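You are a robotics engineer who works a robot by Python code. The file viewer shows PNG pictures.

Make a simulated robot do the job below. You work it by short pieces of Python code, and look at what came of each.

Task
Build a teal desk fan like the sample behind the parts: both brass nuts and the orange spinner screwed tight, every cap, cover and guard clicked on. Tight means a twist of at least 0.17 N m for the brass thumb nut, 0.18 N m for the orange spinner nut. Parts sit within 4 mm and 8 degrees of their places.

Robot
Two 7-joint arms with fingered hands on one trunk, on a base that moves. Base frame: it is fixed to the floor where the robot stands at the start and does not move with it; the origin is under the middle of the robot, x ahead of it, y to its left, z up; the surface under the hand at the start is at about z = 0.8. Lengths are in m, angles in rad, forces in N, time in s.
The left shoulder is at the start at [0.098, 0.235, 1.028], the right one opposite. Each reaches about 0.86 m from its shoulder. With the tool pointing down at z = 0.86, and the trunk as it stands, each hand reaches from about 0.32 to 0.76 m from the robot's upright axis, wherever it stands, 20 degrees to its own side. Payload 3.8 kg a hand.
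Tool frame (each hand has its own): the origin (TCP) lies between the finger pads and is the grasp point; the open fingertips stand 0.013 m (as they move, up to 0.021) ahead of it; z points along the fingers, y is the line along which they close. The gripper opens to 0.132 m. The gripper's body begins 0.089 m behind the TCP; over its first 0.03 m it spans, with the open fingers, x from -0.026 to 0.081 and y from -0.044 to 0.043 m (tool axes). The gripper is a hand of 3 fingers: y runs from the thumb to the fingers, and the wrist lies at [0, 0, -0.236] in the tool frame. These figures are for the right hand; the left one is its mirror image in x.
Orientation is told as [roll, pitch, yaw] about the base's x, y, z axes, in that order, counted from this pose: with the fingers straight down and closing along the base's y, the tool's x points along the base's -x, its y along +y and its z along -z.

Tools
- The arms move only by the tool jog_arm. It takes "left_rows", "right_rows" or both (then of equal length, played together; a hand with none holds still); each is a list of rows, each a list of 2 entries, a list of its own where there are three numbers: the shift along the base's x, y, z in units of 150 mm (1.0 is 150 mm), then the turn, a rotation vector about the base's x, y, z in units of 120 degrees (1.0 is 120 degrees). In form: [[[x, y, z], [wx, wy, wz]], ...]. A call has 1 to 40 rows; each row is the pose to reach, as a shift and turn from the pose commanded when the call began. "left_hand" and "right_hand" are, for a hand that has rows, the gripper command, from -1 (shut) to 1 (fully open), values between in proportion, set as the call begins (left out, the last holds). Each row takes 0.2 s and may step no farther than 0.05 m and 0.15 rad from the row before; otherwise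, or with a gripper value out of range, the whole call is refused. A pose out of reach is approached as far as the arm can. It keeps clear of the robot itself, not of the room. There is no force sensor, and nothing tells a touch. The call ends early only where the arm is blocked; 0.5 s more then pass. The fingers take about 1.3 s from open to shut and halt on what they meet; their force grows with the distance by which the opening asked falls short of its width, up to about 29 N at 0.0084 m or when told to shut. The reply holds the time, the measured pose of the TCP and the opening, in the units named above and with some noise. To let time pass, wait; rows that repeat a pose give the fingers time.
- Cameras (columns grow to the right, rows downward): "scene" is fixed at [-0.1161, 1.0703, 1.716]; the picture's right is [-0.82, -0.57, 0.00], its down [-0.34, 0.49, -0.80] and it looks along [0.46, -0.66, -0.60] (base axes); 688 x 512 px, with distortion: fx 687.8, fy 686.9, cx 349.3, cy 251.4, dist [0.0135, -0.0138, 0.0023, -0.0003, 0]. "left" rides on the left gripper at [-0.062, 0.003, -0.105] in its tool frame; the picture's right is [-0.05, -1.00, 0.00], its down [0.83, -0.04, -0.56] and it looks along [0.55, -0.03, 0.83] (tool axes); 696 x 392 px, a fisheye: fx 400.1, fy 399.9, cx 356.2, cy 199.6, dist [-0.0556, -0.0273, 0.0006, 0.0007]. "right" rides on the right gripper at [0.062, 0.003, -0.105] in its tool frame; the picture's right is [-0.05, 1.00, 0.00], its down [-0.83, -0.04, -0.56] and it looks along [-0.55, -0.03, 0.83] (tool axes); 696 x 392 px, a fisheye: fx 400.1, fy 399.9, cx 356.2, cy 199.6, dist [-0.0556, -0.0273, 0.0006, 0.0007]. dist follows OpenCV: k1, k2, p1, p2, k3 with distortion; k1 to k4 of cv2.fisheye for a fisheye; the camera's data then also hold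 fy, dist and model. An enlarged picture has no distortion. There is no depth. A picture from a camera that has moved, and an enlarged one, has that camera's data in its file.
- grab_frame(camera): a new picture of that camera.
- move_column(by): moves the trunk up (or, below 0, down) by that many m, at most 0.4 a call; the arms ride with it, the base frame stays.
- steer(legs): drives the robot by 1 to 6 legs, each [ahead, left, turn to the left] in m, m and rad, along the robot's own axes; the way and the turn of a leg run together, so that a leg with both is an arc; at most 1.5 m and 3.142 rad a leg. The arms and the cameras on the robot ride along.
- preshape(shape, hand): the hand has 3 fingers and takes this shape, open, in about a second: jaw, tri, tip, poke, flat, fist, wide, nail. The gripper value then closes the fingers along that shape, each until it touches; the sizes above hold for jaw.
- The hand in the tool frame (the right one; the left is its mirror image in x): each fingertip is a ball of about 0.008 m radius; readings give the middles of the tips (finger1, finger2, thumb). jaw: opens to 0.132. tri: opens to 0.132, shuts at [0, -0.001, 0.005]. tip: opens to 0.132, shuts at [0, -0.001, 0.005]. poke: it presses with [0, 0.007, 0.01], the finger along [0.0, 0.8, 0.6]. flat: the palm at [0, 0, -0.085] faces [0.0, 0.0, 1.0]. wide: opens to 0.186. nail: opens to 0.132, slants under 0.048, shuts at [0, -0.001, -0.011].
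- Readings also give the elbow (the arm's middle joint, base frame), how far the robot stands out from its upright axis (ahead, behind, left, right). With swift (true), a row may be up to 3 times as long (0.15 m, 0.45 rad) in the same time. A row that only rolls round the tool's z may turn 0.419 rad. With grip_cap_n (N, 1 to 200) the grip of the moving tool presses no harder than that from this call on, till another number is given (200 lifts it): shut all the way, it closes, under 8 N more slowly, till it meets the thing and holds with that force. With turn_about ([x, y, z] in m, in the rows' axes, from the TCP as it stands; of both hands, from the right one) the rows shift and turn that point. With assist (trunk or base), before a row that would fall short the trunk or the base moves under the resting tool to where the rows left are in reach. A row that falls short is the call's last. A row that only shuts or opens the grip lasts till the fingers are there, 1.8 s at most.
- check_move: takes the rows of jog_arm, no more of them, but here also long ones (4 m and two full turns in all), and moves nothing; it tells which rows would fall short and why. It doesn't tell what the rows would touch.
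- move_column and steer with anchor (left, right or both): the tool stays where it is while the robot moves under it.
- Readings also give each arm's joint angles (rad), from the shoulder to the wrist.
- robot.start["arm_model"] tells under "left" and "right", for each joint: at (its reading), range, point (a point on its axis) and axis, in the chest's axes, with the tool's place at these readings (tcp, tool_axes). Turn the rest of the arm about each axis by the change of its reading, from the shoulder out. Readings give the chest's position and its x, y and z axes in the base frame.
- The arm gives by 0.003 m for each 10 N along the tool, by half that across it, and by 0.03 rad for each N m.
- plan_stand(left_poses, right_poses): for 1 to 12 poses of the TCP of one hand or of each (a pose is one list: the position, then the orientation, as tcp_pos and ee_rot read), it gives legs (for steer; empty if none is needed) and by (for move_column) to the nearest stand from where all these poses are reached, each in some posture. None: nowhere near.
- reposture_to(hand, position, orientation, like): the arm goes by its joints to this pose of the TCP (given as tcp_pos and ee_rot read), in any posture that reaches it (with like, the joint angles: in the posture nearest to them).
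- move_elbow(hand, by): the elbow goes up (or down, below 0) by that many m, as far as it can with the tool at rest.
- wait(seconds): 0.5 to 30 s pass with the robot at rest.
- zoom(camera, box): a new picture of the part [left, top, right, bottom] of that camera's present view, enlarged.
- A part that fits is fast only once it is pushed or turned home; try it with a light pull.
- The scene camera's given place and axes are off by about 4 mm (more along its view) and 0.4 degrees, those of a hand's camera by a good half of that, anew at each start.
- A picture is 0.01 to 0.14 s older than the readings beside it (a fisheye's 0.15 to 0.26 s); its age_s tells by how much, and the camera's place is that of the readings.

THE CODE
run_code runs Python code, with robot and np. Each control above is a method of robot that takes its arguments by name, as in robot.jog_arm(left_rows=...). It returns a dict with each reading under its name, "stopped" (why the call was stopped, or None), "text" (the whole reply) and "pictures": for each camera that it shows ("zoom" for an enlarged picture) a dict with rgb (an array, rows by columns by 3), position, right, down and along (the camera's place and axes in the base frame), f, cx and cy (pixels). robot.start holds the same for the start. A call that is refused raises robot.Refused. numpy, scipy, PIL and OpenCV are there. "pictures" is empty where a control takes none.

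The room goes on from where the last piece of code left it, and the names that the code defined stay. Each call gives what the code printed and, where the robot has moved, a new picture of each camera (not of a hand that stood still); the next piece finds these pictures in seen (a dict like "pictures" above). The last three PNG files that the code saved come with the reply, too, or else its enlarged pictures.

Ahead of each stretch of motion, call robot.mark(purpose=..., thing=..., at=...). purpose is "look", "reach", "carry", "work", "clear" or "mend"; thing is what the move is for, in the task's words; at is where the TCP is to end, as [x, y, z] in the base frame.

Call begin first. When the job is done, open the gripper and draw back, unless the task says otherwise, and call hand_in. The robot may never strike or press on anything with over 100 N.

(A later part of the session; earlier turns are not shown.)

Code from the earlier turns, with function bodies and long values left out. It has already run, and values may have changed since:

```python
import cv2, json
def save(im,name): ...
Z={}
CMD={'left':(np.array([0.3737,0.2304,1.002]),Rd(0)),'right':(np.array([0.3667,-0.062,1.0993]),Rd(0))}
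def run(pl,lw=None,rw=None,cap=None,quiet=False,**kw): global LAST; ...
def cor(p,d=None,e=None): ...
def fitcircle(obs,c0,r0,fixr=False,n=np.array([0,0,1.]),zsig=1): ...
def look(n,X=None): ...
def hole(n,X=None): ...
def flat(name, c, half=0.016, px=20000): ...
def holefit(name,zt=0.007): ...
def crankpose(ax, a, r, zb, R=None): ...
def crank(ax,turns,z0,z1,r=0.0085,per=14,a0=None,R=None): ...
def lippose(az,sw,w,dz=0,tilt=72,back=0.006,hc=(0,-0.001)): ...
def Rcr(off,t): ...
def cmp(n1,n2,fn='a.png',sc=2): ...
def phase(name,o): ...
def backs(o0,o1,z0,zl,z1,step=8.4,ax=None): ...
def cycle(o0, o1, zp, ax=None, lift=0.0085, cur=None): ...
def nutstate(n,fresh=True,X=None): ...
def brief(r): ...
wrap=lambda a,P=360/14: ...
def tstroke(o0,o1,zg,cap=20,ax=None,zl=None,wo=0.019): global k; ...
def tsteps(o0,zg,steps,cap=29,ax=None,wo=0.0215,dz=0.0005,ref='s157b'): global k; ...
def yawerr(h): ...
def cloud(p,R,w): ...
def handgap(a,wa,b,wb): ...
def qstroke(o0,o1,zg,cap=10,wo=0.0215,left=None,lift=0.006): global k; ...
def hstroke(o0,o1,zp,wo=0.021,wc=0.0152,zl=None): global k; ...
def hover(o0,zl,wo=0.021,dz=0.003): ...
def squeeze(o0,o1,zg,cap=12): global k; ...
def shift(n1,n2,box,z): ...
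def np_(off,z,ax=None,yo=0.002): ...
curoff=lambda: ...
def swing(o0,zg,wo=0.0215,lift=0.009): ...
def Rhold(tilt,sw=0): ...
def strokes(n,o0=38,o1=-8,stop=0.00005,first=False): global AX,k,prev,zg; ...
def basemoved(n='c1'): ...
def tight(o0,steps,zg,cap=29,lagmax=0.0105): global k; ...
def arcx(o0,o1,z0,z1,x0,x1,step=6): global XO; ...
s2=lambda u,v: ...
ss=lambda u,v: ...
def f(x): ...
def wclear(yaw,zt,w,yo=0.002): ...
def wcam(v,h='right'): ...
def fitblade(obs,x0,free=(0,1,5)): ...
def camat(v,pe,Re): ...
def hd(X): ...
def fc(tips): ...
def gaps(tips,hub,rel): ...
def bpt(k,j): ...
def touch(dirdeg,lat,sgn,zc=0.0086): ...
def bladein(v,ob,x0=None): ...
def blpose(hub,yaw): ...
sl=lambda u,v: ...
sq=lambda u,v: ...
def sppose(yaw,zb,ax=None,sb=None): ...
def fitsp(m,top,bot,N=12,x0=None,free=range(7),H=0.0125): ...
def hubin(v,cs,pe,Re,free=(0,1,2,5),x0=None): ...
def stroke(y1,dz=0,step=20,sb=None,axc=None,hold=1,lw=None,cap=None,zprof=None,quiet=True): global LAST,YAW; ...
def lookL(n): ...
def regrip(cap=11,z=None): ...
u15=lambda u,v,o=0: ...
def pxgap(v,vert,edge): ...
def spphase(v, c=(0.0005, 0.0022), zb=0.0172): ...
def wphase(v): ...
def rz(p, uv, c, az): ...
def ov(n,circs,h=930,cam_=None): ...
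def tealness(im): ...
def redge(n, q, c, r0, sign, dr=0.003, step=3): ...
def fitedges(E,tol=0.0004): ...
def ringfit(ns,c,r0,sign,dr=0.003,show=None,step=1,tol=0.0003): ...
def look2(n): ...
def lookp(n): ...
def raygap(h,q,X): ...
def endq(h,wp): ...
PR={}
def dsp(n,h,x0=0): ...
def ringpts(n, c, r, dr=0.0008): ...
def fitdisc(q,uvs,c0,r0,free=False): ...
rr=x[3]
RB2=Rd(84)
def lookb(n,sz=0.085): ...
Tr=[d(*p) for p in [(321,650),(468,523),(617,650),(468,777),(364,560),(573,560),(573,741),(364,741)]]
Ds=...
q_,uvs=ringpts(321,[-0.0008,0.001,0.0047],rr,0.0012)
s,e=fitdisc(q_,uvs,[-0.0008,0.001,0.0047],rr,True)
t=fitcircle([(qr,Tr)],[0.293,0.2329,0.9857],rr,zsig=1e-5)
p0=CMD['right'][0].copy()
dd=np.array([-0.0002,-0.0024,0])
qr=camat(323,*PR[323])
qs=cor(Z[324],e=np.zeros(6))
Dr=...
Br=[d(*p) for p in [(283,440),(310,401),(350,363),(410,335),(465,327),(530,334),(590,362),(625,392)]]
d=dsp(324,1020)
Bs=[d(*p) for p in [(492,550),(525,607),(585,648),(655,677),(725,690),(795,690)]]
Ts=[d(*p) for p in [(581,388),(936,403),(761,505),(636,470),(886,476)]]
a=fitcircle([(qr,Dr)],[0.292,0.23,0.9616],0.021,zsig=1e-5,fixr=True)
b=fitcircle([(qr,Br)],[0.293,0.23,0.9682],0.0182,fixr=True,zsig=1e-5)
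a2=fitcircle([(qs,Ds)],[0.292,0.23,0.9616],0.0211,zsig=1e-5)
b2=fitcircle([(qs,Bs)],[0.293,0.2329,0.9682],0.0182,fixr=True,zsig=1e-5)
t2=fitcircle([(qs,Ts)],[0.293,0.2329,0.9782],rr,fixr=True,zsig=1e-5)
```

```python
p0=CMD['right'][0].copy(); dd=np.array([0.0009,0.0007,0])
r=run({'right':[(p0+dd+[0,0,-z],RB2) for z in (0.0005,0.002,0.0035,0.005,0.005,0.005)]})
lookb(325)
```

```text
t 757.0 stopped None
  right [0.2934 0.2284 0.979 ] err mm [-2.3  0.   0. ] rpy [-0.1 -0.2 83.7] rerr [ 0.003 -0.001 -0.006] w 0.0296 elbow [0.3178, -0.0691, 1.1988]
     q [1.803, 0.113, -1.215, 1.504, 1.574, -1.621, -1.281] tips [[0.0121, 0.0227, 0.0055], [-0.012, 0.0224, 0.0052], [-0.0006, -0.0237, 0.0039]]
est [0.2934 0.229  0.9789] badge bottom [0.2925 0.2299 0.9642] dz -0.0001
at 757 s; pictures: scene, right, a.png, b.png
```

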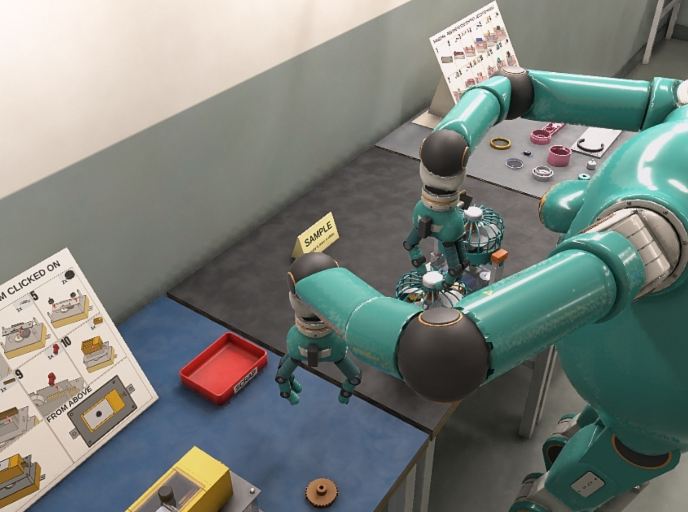

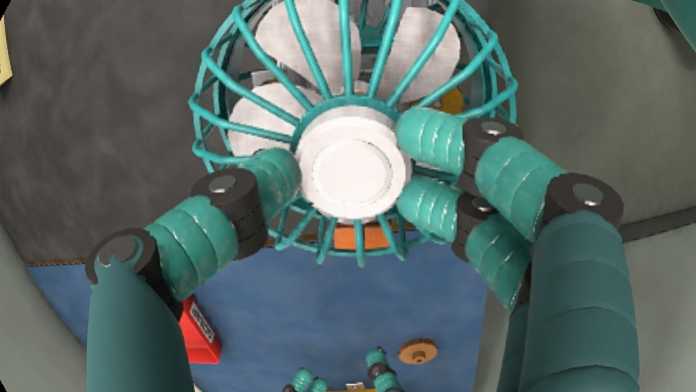

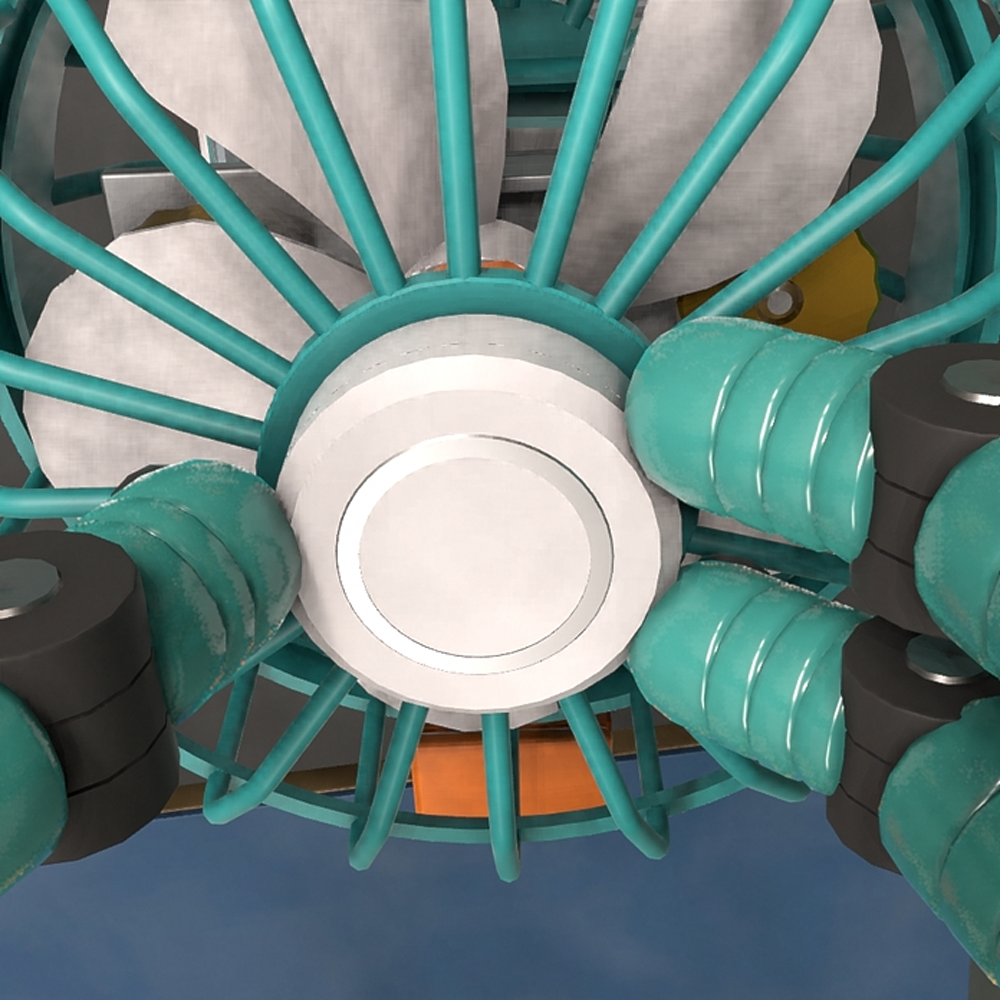

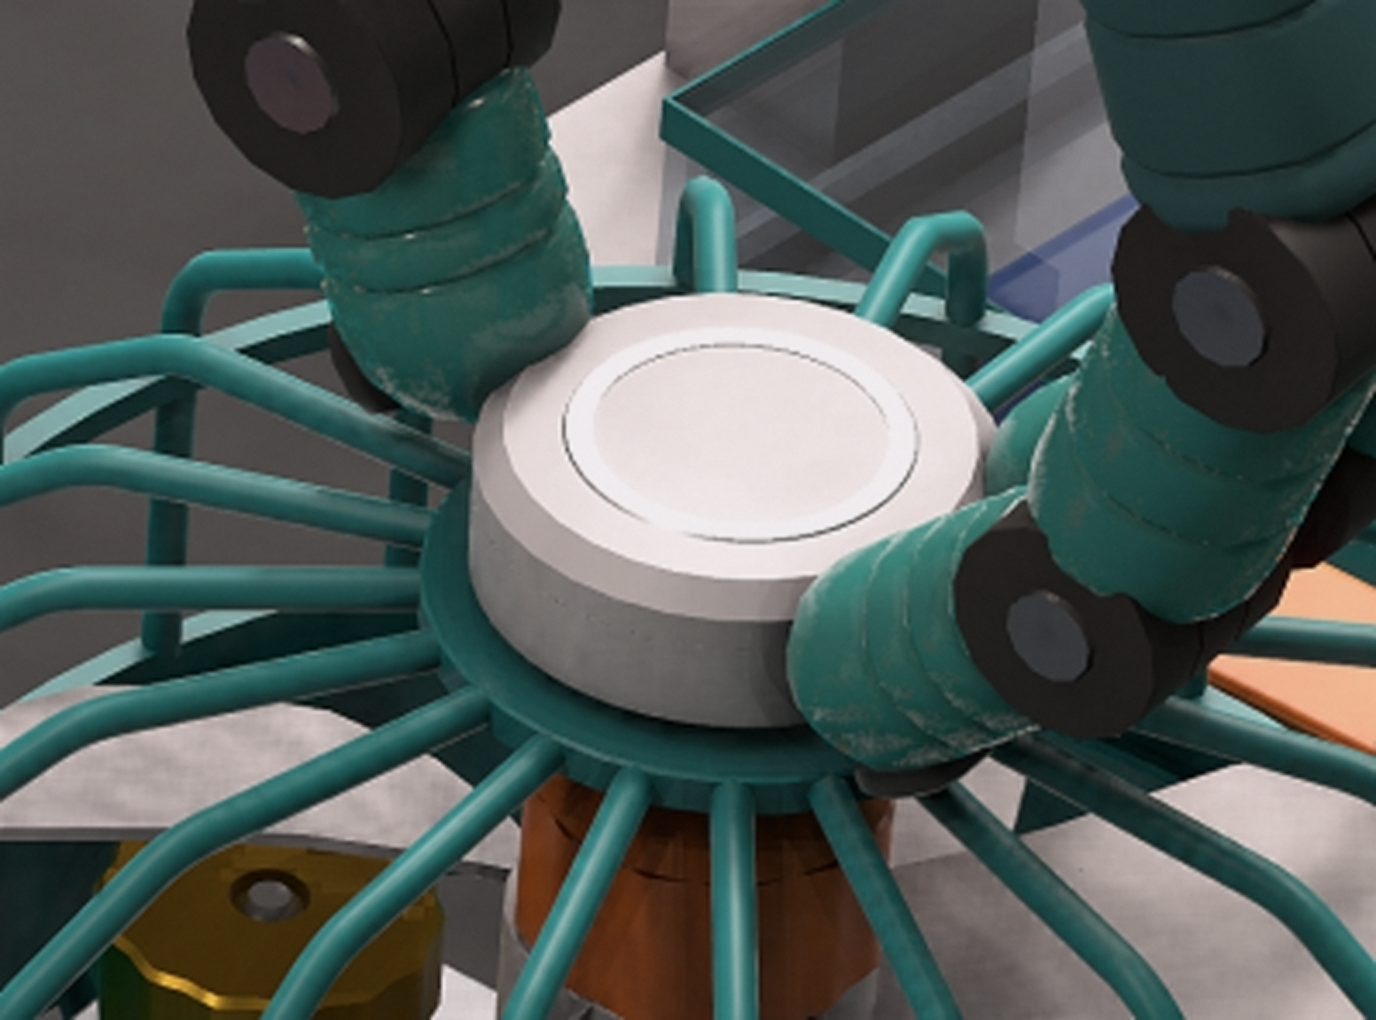

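```python
robot.mark(purpose="work",thing="white badge",at=[0.293,0.229,0.976])
p0=CMD['right'][0].copy(); pb=p0[:2]+[-0.0003,0.0002]
r=run({'right':[(np.array([*pb,z]),RB2) for z in (0.9775,0.976,0.974,0.972,0.970,0.9685,0.9685,0.9685)]},rw=0.020,cap=20)
lookb(327)
```

```text
t 758.7 stopped None
  right [0.2926 0.2291 0.9753] err mm [-2.8  0.5  6.8] rpy [-0.1 -0.5 83.8] rerr [ 0.008 -0.002 -0.004] w 0.0295 elbow [0.3174, -0.069, 1.196]
     q [1.796, 0.113, -1.216, 1.506, 1.566, -1.616, -1.281] tips [[0.0121, 0.0198, 0.0047], [-0.0118, 0.0211, 0.0037], [0.0003, -0.0218, 0.0034]]
est [0.2932 0.2292 0.9766] badge bottom [0.2923 0.2303 0.9619] dz 0.0081
at 759 s; pictures: scene, a.png, b.png
```

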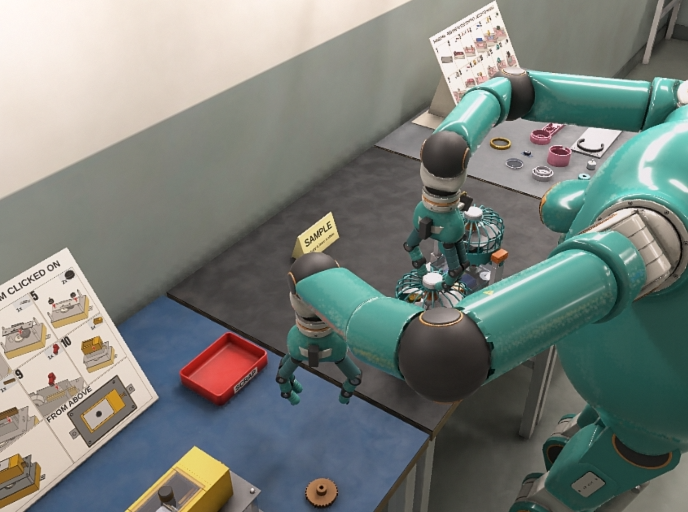

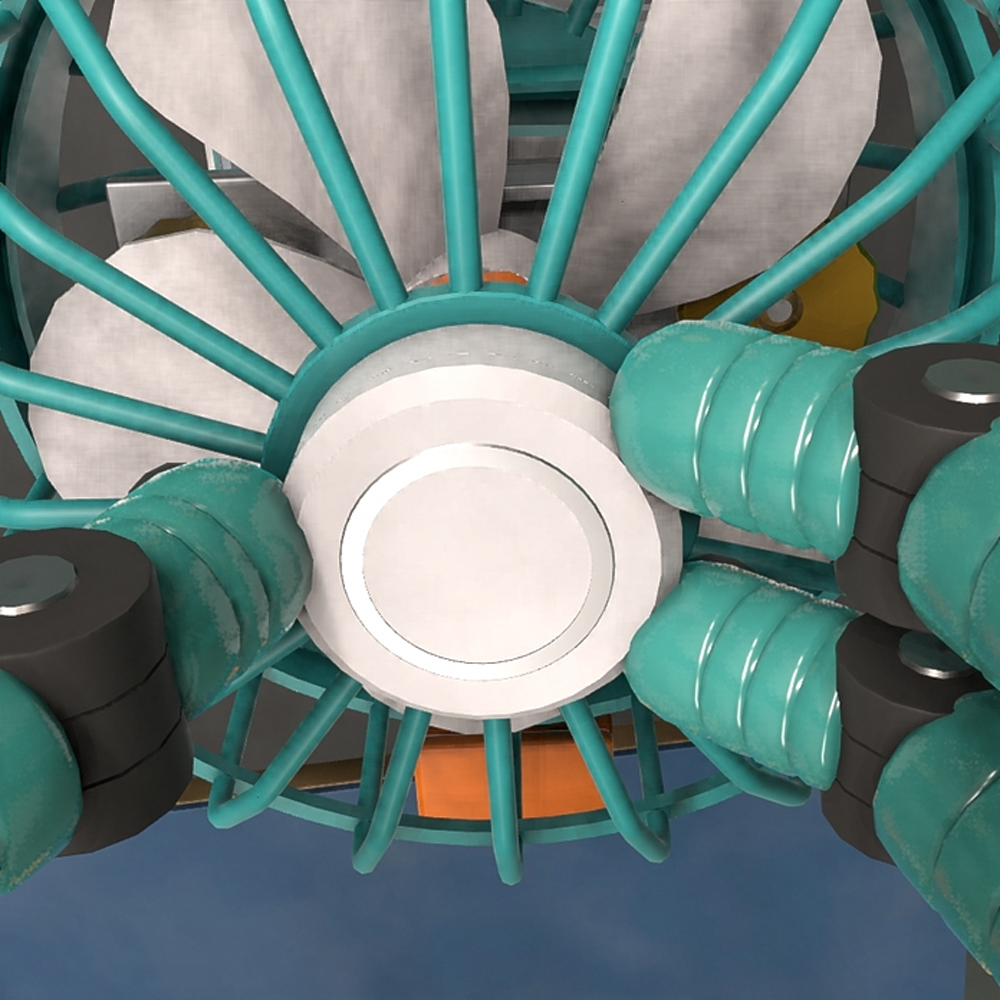

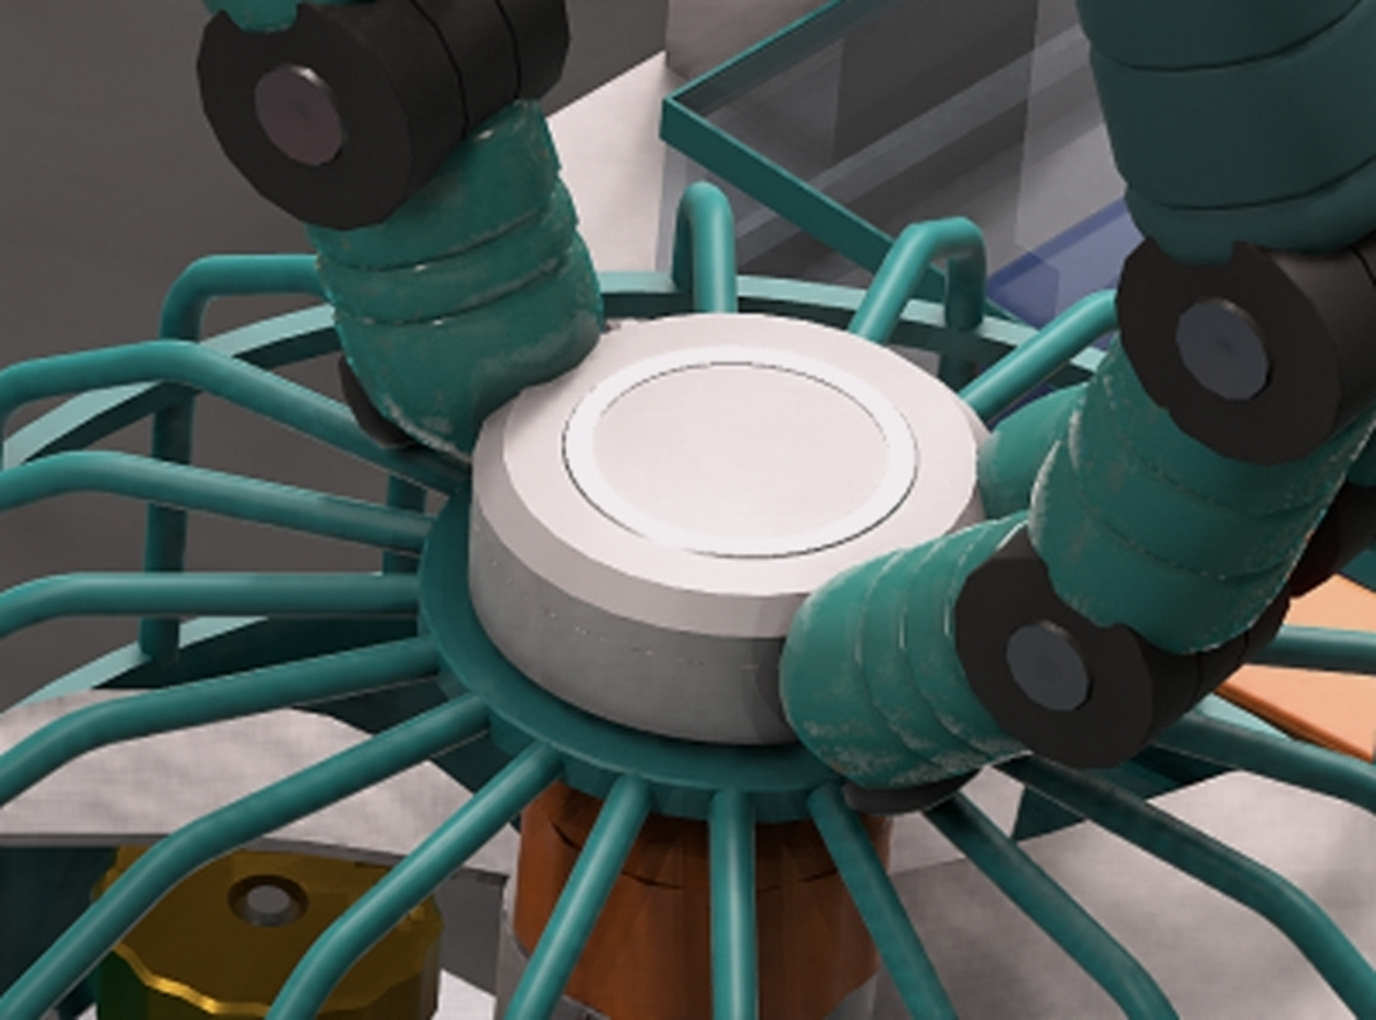

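```python
r=run({'right':[(np.array([*pb,z]),RB2) for z in (0.967,0.9655,0.9655,0.9655)]})
lookb(329)
```

```text
t 759.6 stopped None
  right [0.2924 0.2293 0.9752] err mm [-3.   0.7  9.7] rpy [-0.1 -0.6 83.8] rerr [ 0.01  -0.002 -0.004] w 0.0295 elbow [0.3174, -0.069, 1.196]
     q [1.794, 0.112, -1.216, 1.508, 1.564, -1.614, -1.279] tips [[0.0121, 0.0198, 0.0047], [-0.0118, 0.0211, 0.0037], [0.0003, -0.0218, 0.0034]]
est [0.2927 0.2295 0.9763] badge bottom [0.2918 0.2305 0.9616] dz 0.0108
at 760 s; pictures: scene, a.png, b.png
```

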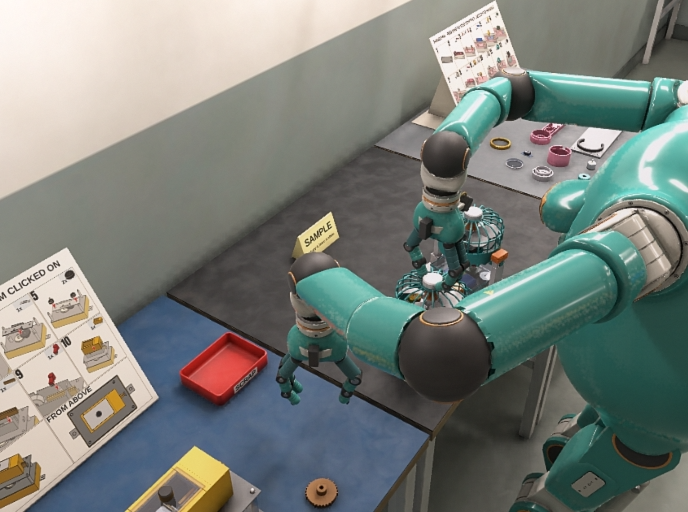

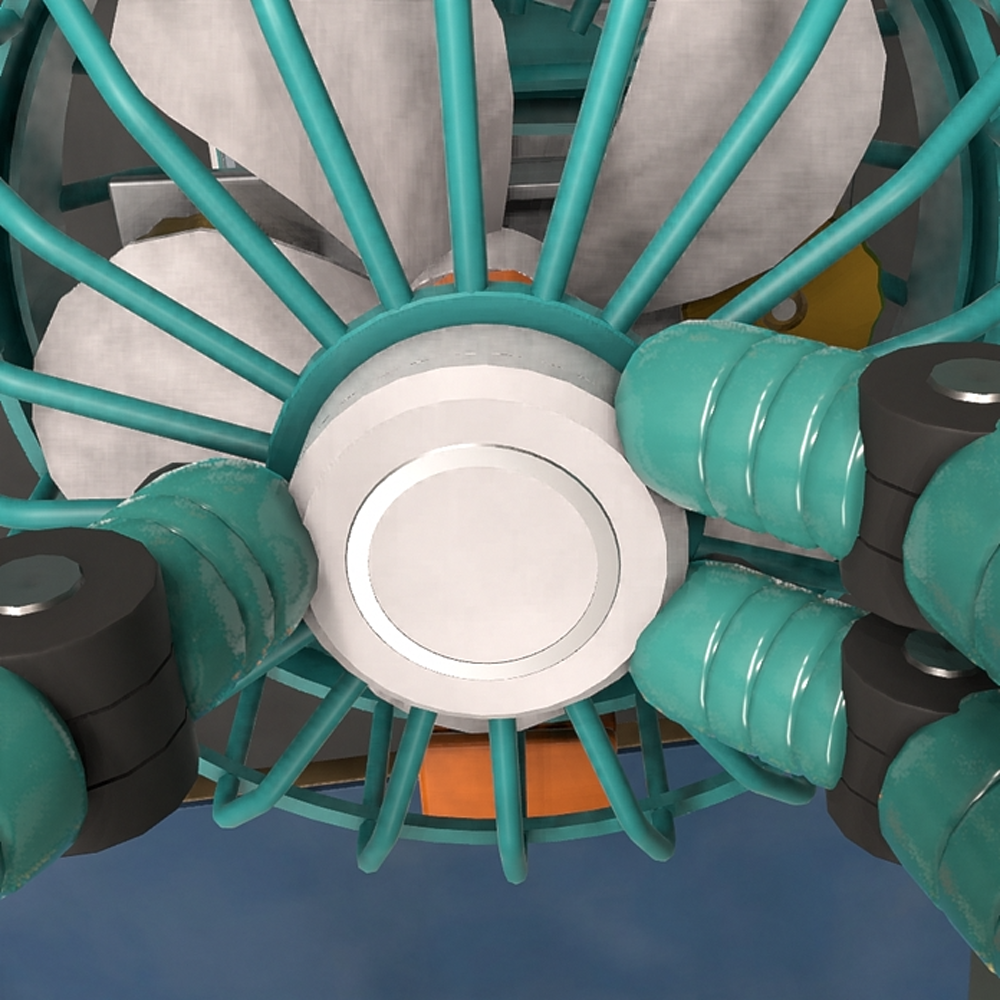

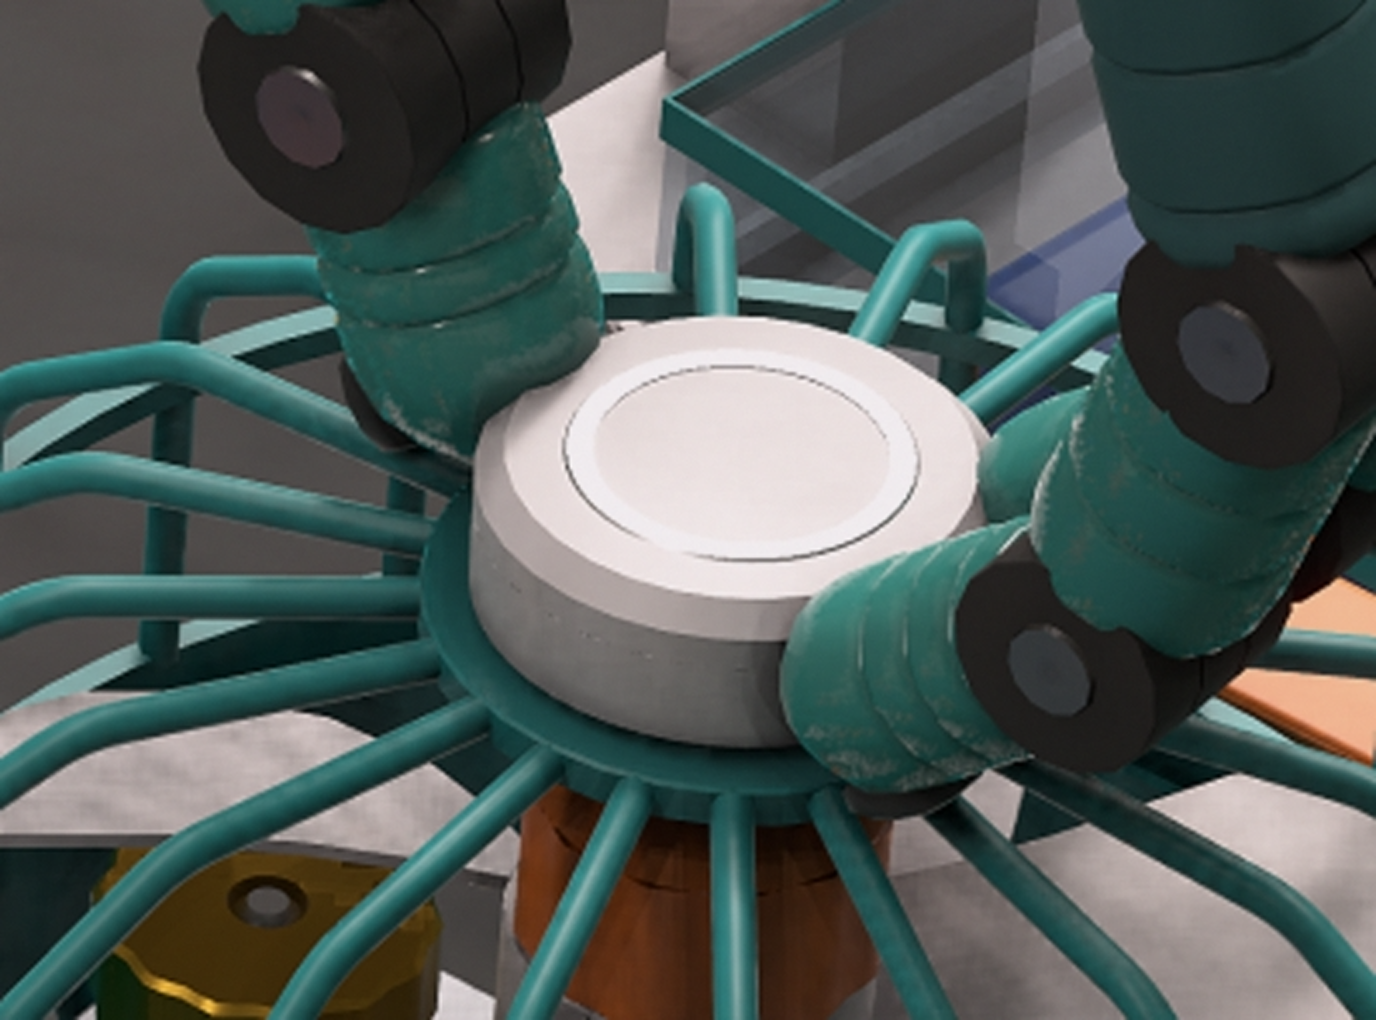

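```python
im=Z[310]['rgb']; print(im.shape)
c310=im[160:400,230:553]; save(cv2.resize(c310,None,fx=4,fy=4,interpolation=cv2.INTER_CUBIC),'a.png')
c330=Z[330]['rgb'][140:430,190:540]; save(cv2.resize(c330,None,fx=3.5,fy=3.5,interpolation=cv2.INTER_CUBIC),'b.png')
```

```text
(510, 688, 3)
at 760 s; pictures: a.png, b.png
```

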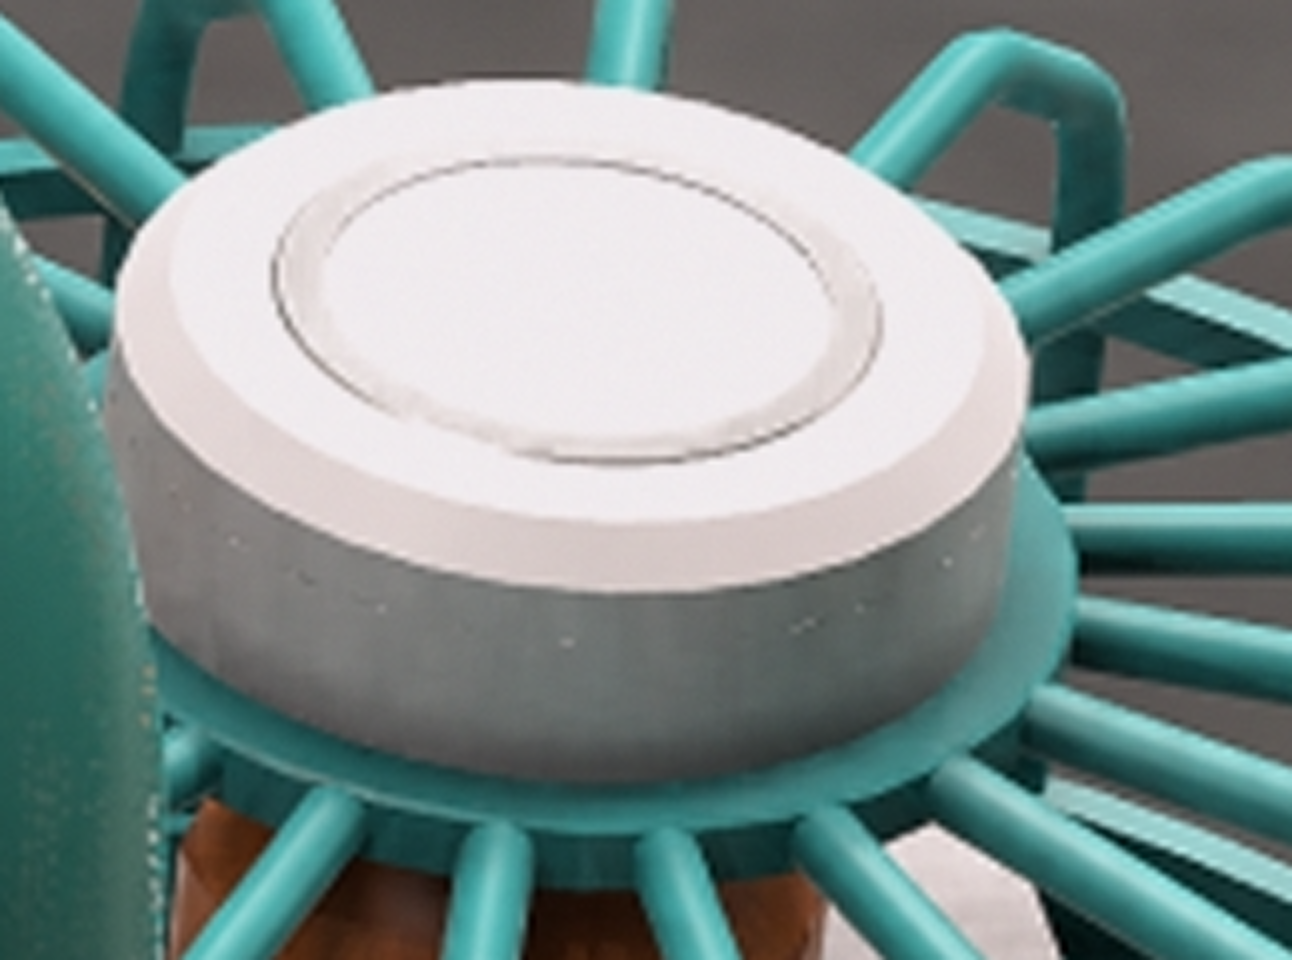

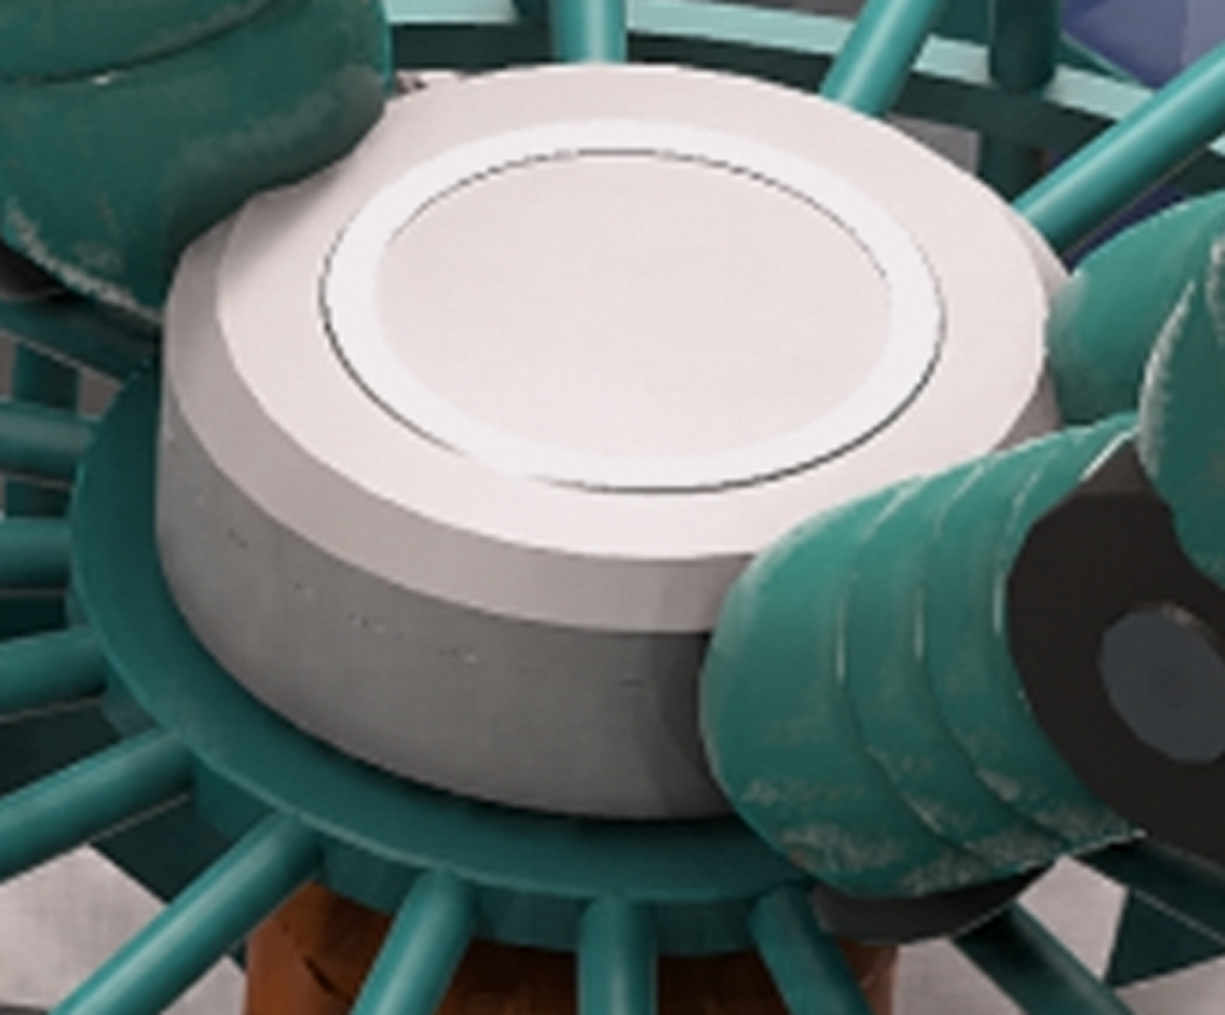

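```python
r=run({'right':[(np.array([*pb,z]),RB2) for z in (0.970,0.975,0.978)]},quiet=True)
pb2=np.array([0.2950,0.2288])
r=run({'right':[(np.array([*pb,0.978]),RB2),(np.array([*pb,0.979]),RB2),(np.array([*pb,0.984]),RB2),(np.array([*pb2,0.992]),RB2),(np.array([*pb2,0.997]),RB2)]},rw=0.044,quiet=True)
r=run({'right':[(np.array([*pb2,z]),RB2) for z in (0.998,0.998,0.996,0.993,0.992,0.992)]},rw=0.0,cap=200)
lookb(331)
```

```text
t 764.6 stopped None
  right [0.2928 0.2272 0.9924] err mm [-2.2 -1.6  0.4] rpy [ 0.  -0.1 83.7] rerr [ 0.002 -0.    -0.006] w 0.0048 elbow [0.3195, -0.0691, 1.2051]
     q [1.815, 0.12, -1.19, 1.508, 1.587, -1.644, -1.279] tips [[0.0115, 0.0135, 0.0052], [-0.0121, 0.0123, 0.0051], [0.0, -0.0096, 0.0039]]
est [0.2936 0.2276 0.9923] badge bottom [0.2927 0.2286 0.9776] dz 0.0003
at 765 s; pictures: scene, right, a.png, b.png
```

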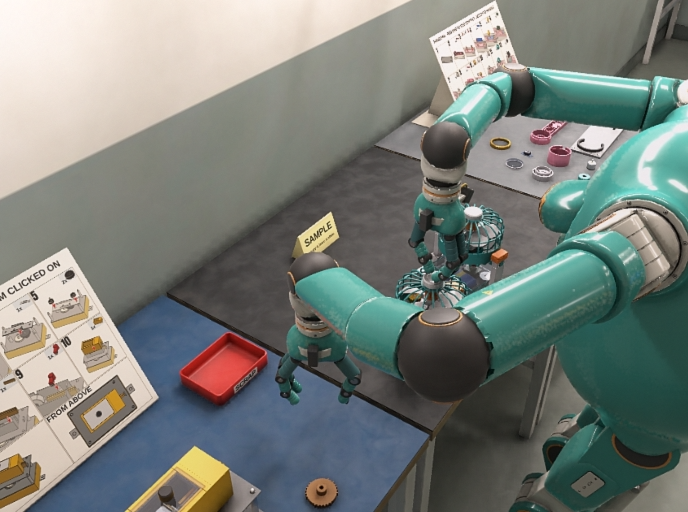

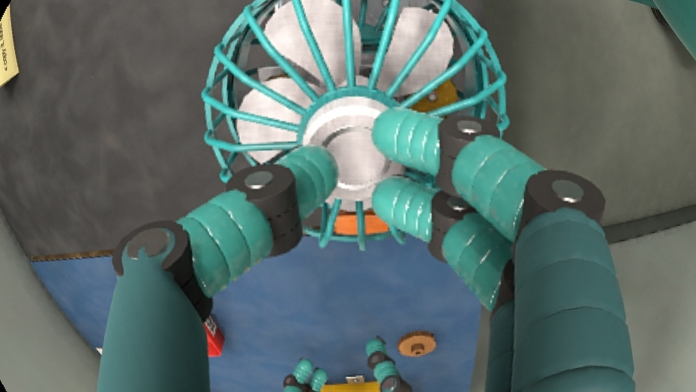

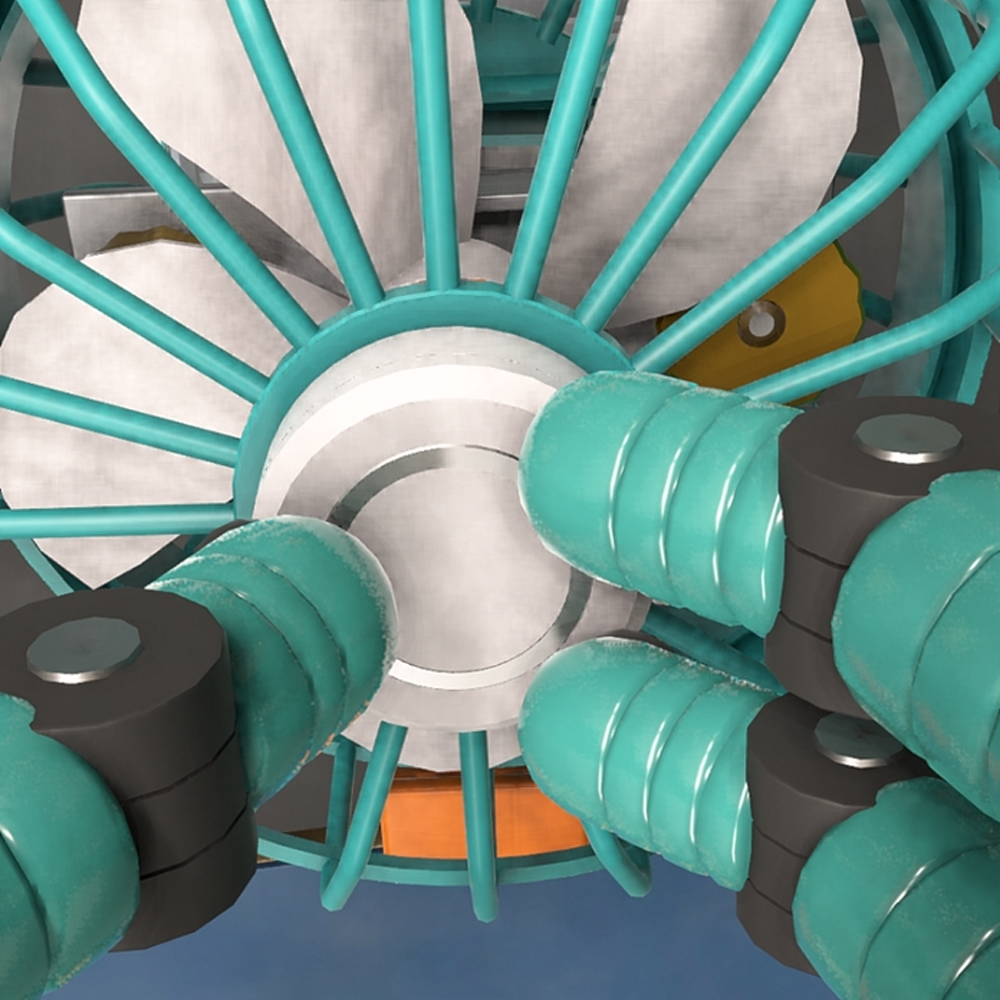

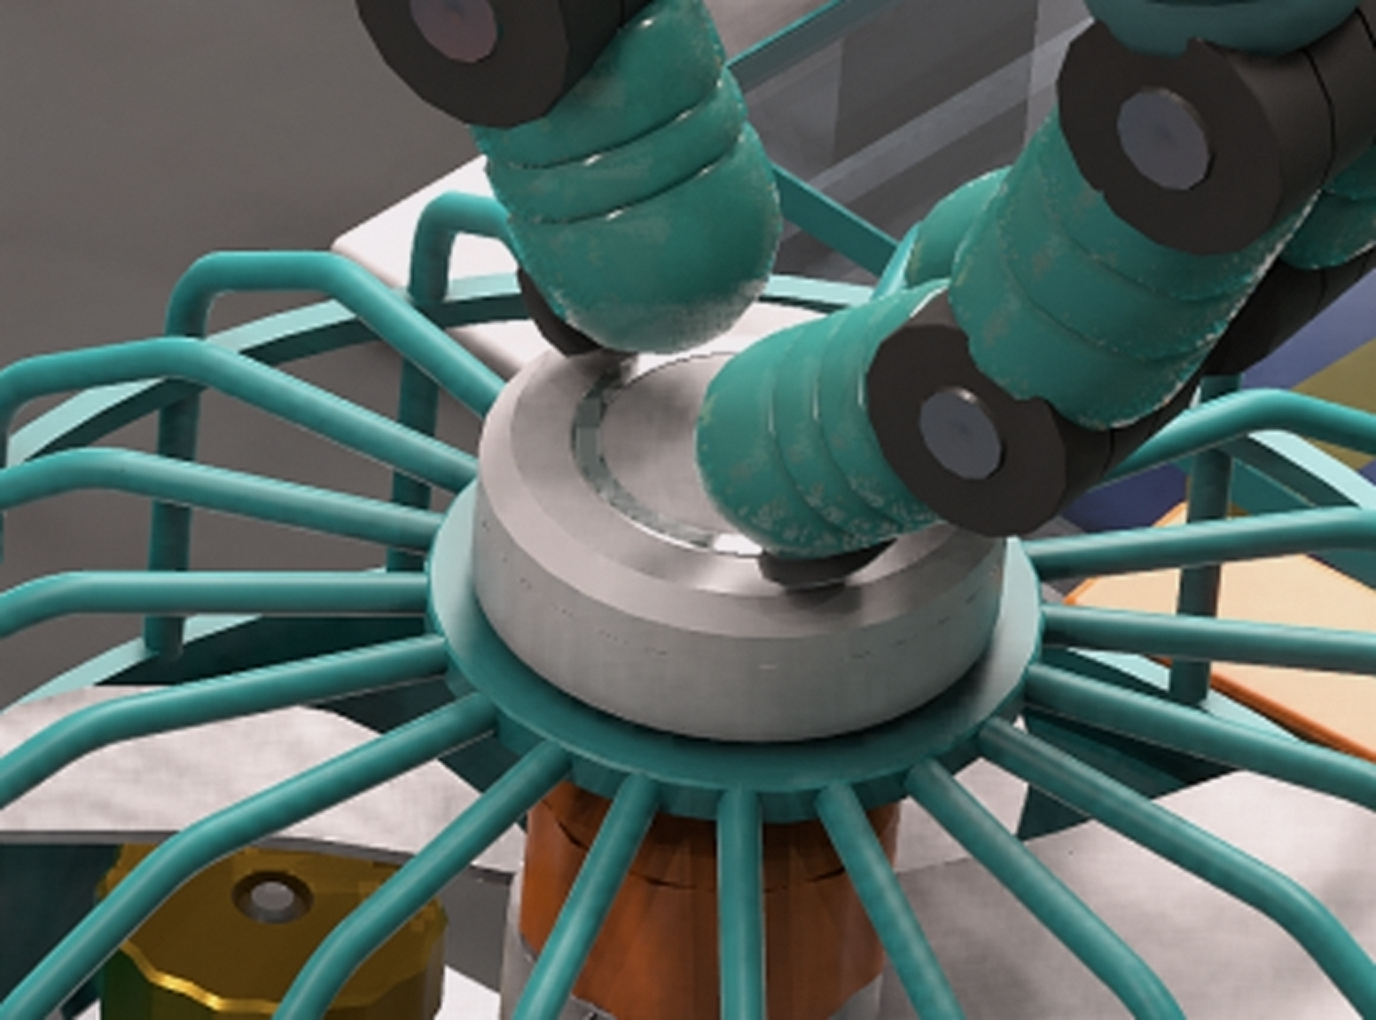

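```python
pb2=np.array([0.2952,0.2302])
r=run({'right':[(np.array([*pb2,z]),RB2) for z in (0.991,0.989,0.986,0.983,0.980,0.978,0.978,0.978)]})
lookb(333)
```

```text
t 766.3 stopped None
  right [0.2936 0.2293 0.9849] err mm [-1.6 -0.9  6.9] rpy [-0.2 -0.5 83.9] rerr [ 0.009 -0.004 -0.002] w 0.0001 elbow [0.3187, -0.0708, 1.1979]
     q [1.805, 0.112, -1.199, 1.503, 1.571, -1.632, -1.281] tips [[0.0121, 0.0027, 0.0018], [-0.0129, 0.0003, 0.003], [0.0001, 0.0007, 0.0007]]
est [0.2938 0.2297 0.9857] badge bottom [0.293  0.2307 0.971 ] dz 0.0077
at 766 s; pictures: scene, right, a.png, b.png
```

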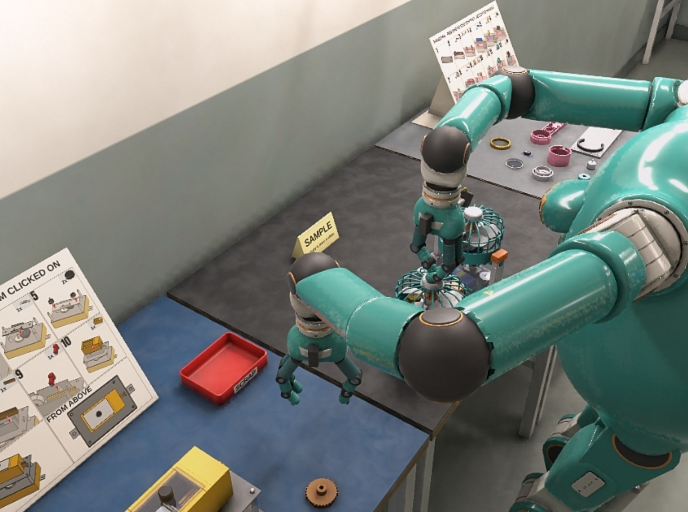

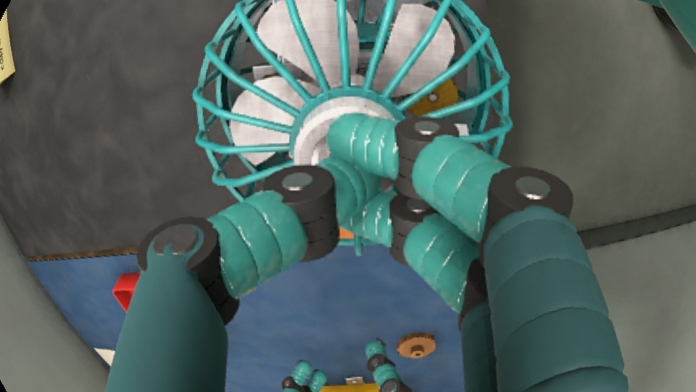

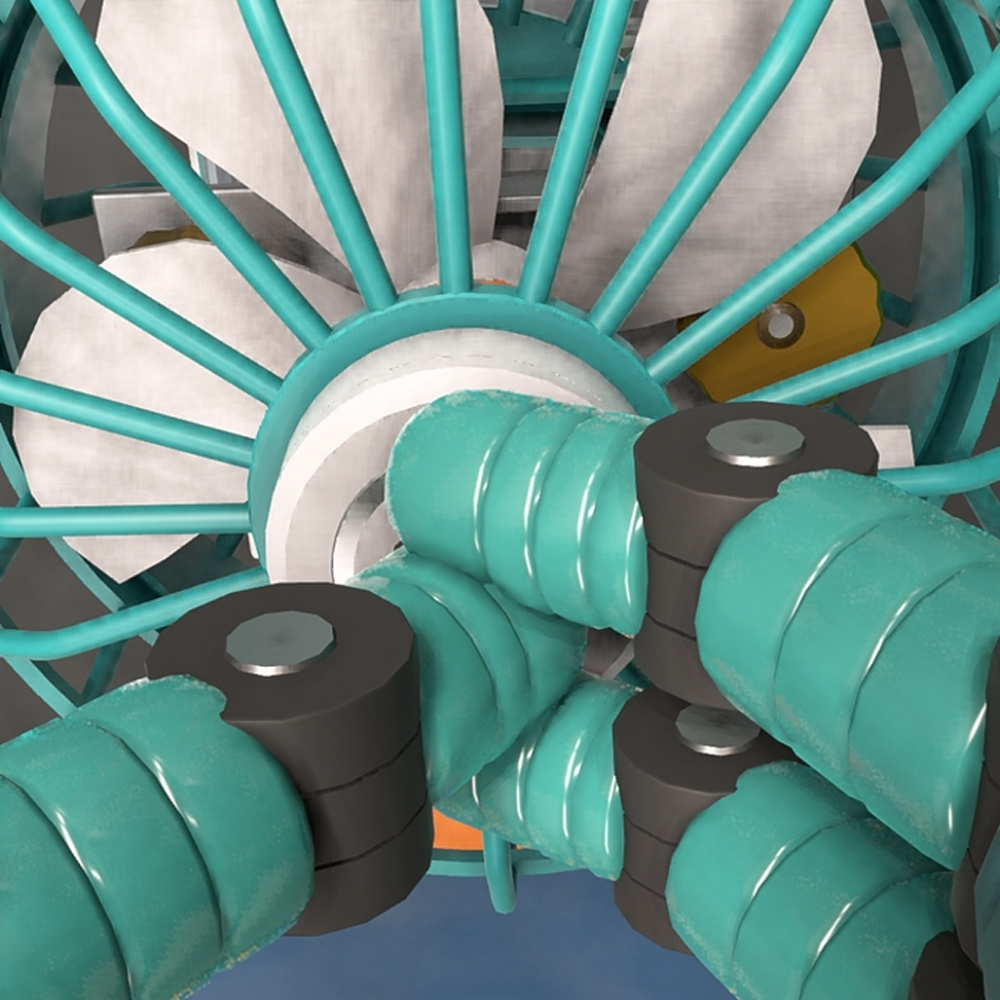

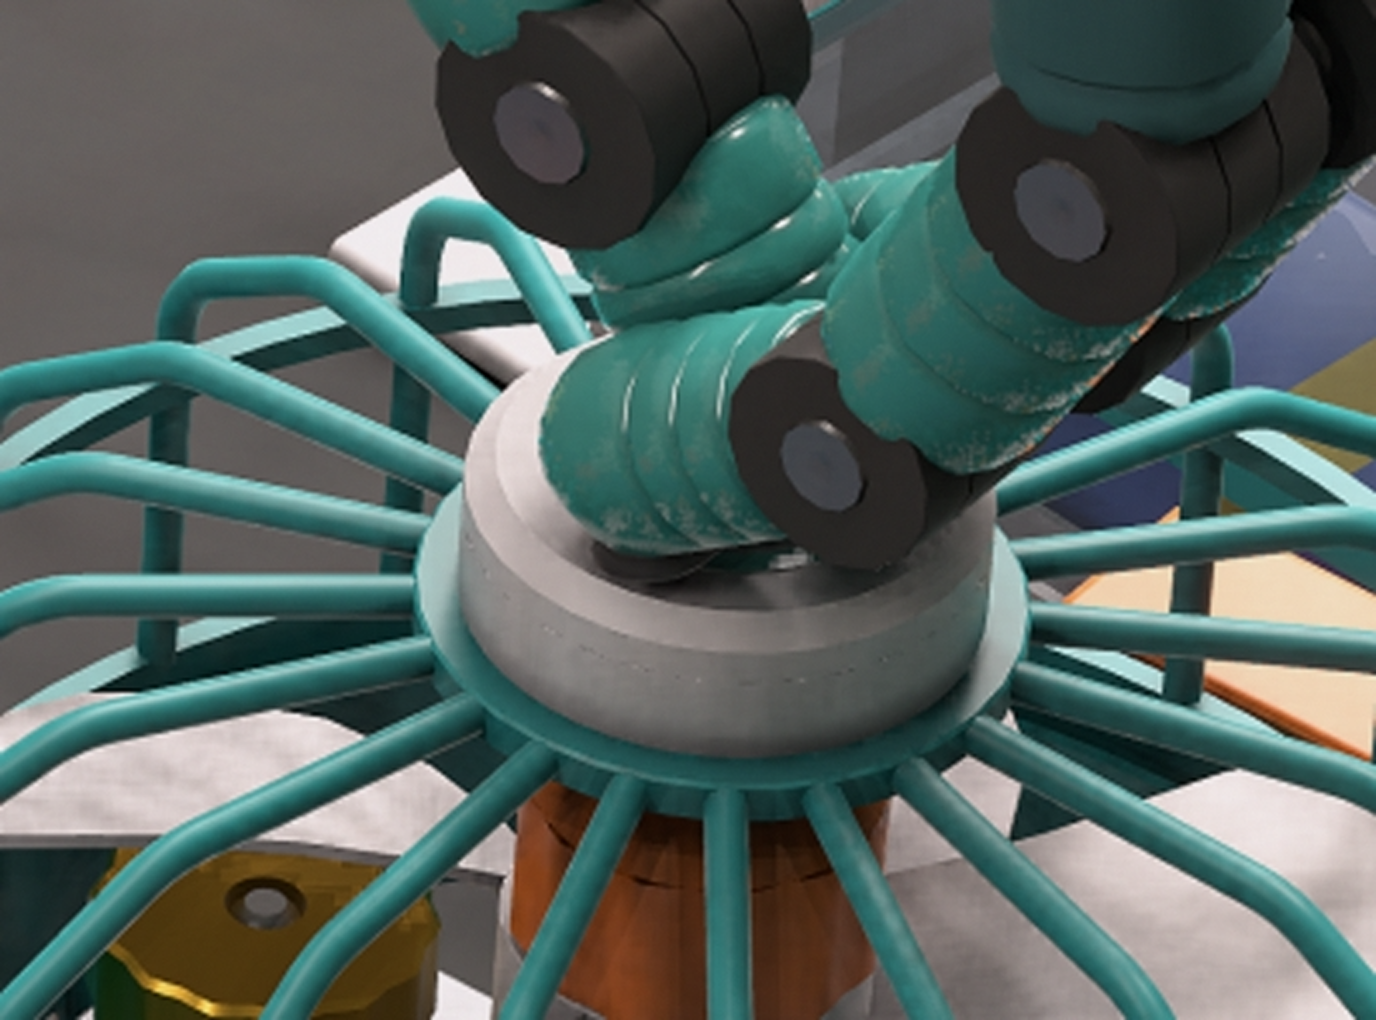

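```python
r=run({'right':[(np.array([*pb2,z]),RB2) for z in (0.9765,0.9750,0.9750)]})
r=run({'right':[(np.array([*pb2,z]),RB2) for z in (0.980,0.987,0.993)]},quiet=True)
robot.mark(purpose="reach",thing="white badge",at=[0.293,0.229,0.975])
r=run({'right':[(np.array([*pb2,z]),RB2) for z in (0.995,0.995,0.994,0.992,0.990,0.990)]},rw=0.046)
lookb(335)
```

```text
t 767.0 stopped None
  right [0.294  0.2294 0.9848] err mm [-1.2 -0.8  9.8] rpy [-0.3 -0.6 83.9] rerr [ 0.01  -0.006 -0.002] w 0.0001 elbow [0.3187, -0.0708, 1.1979]
     q [1.803, 0.112, -1.199, 1.501, 1.571, -1.632, -1.283] tips [[0.0121, 0.0027, 0.0018], [-0.0129, 0.0003, 0.003], [0.0001, 0.0007, 0.0007]]
t 769.4 stopped None
  right [0.2931 0.2295 0.9894] err mm [-2.1 -0.7 -0.6] rpy [-0.1 -0.2 83.8] rerr [ 0.003 -0.002 -0.004] w 0.0444 elbow [0.3159, -0.0687, 1.2026]
     q [1.812, 0.11, -1.19, 1.501, 1.58, -1.644, -1.279] tips [[0.0117, 0.03, 0.0058], [-0.0118, 0.0295, 0.0052], [0.0007, -0.0322, 0.0043]]
est [0.2926 0.2301 0.9901] badge bottom [0.2917 0.2311 0.9754] dz 0.0001
at 769 s; pictures: scene, right, a.png, b.png
```

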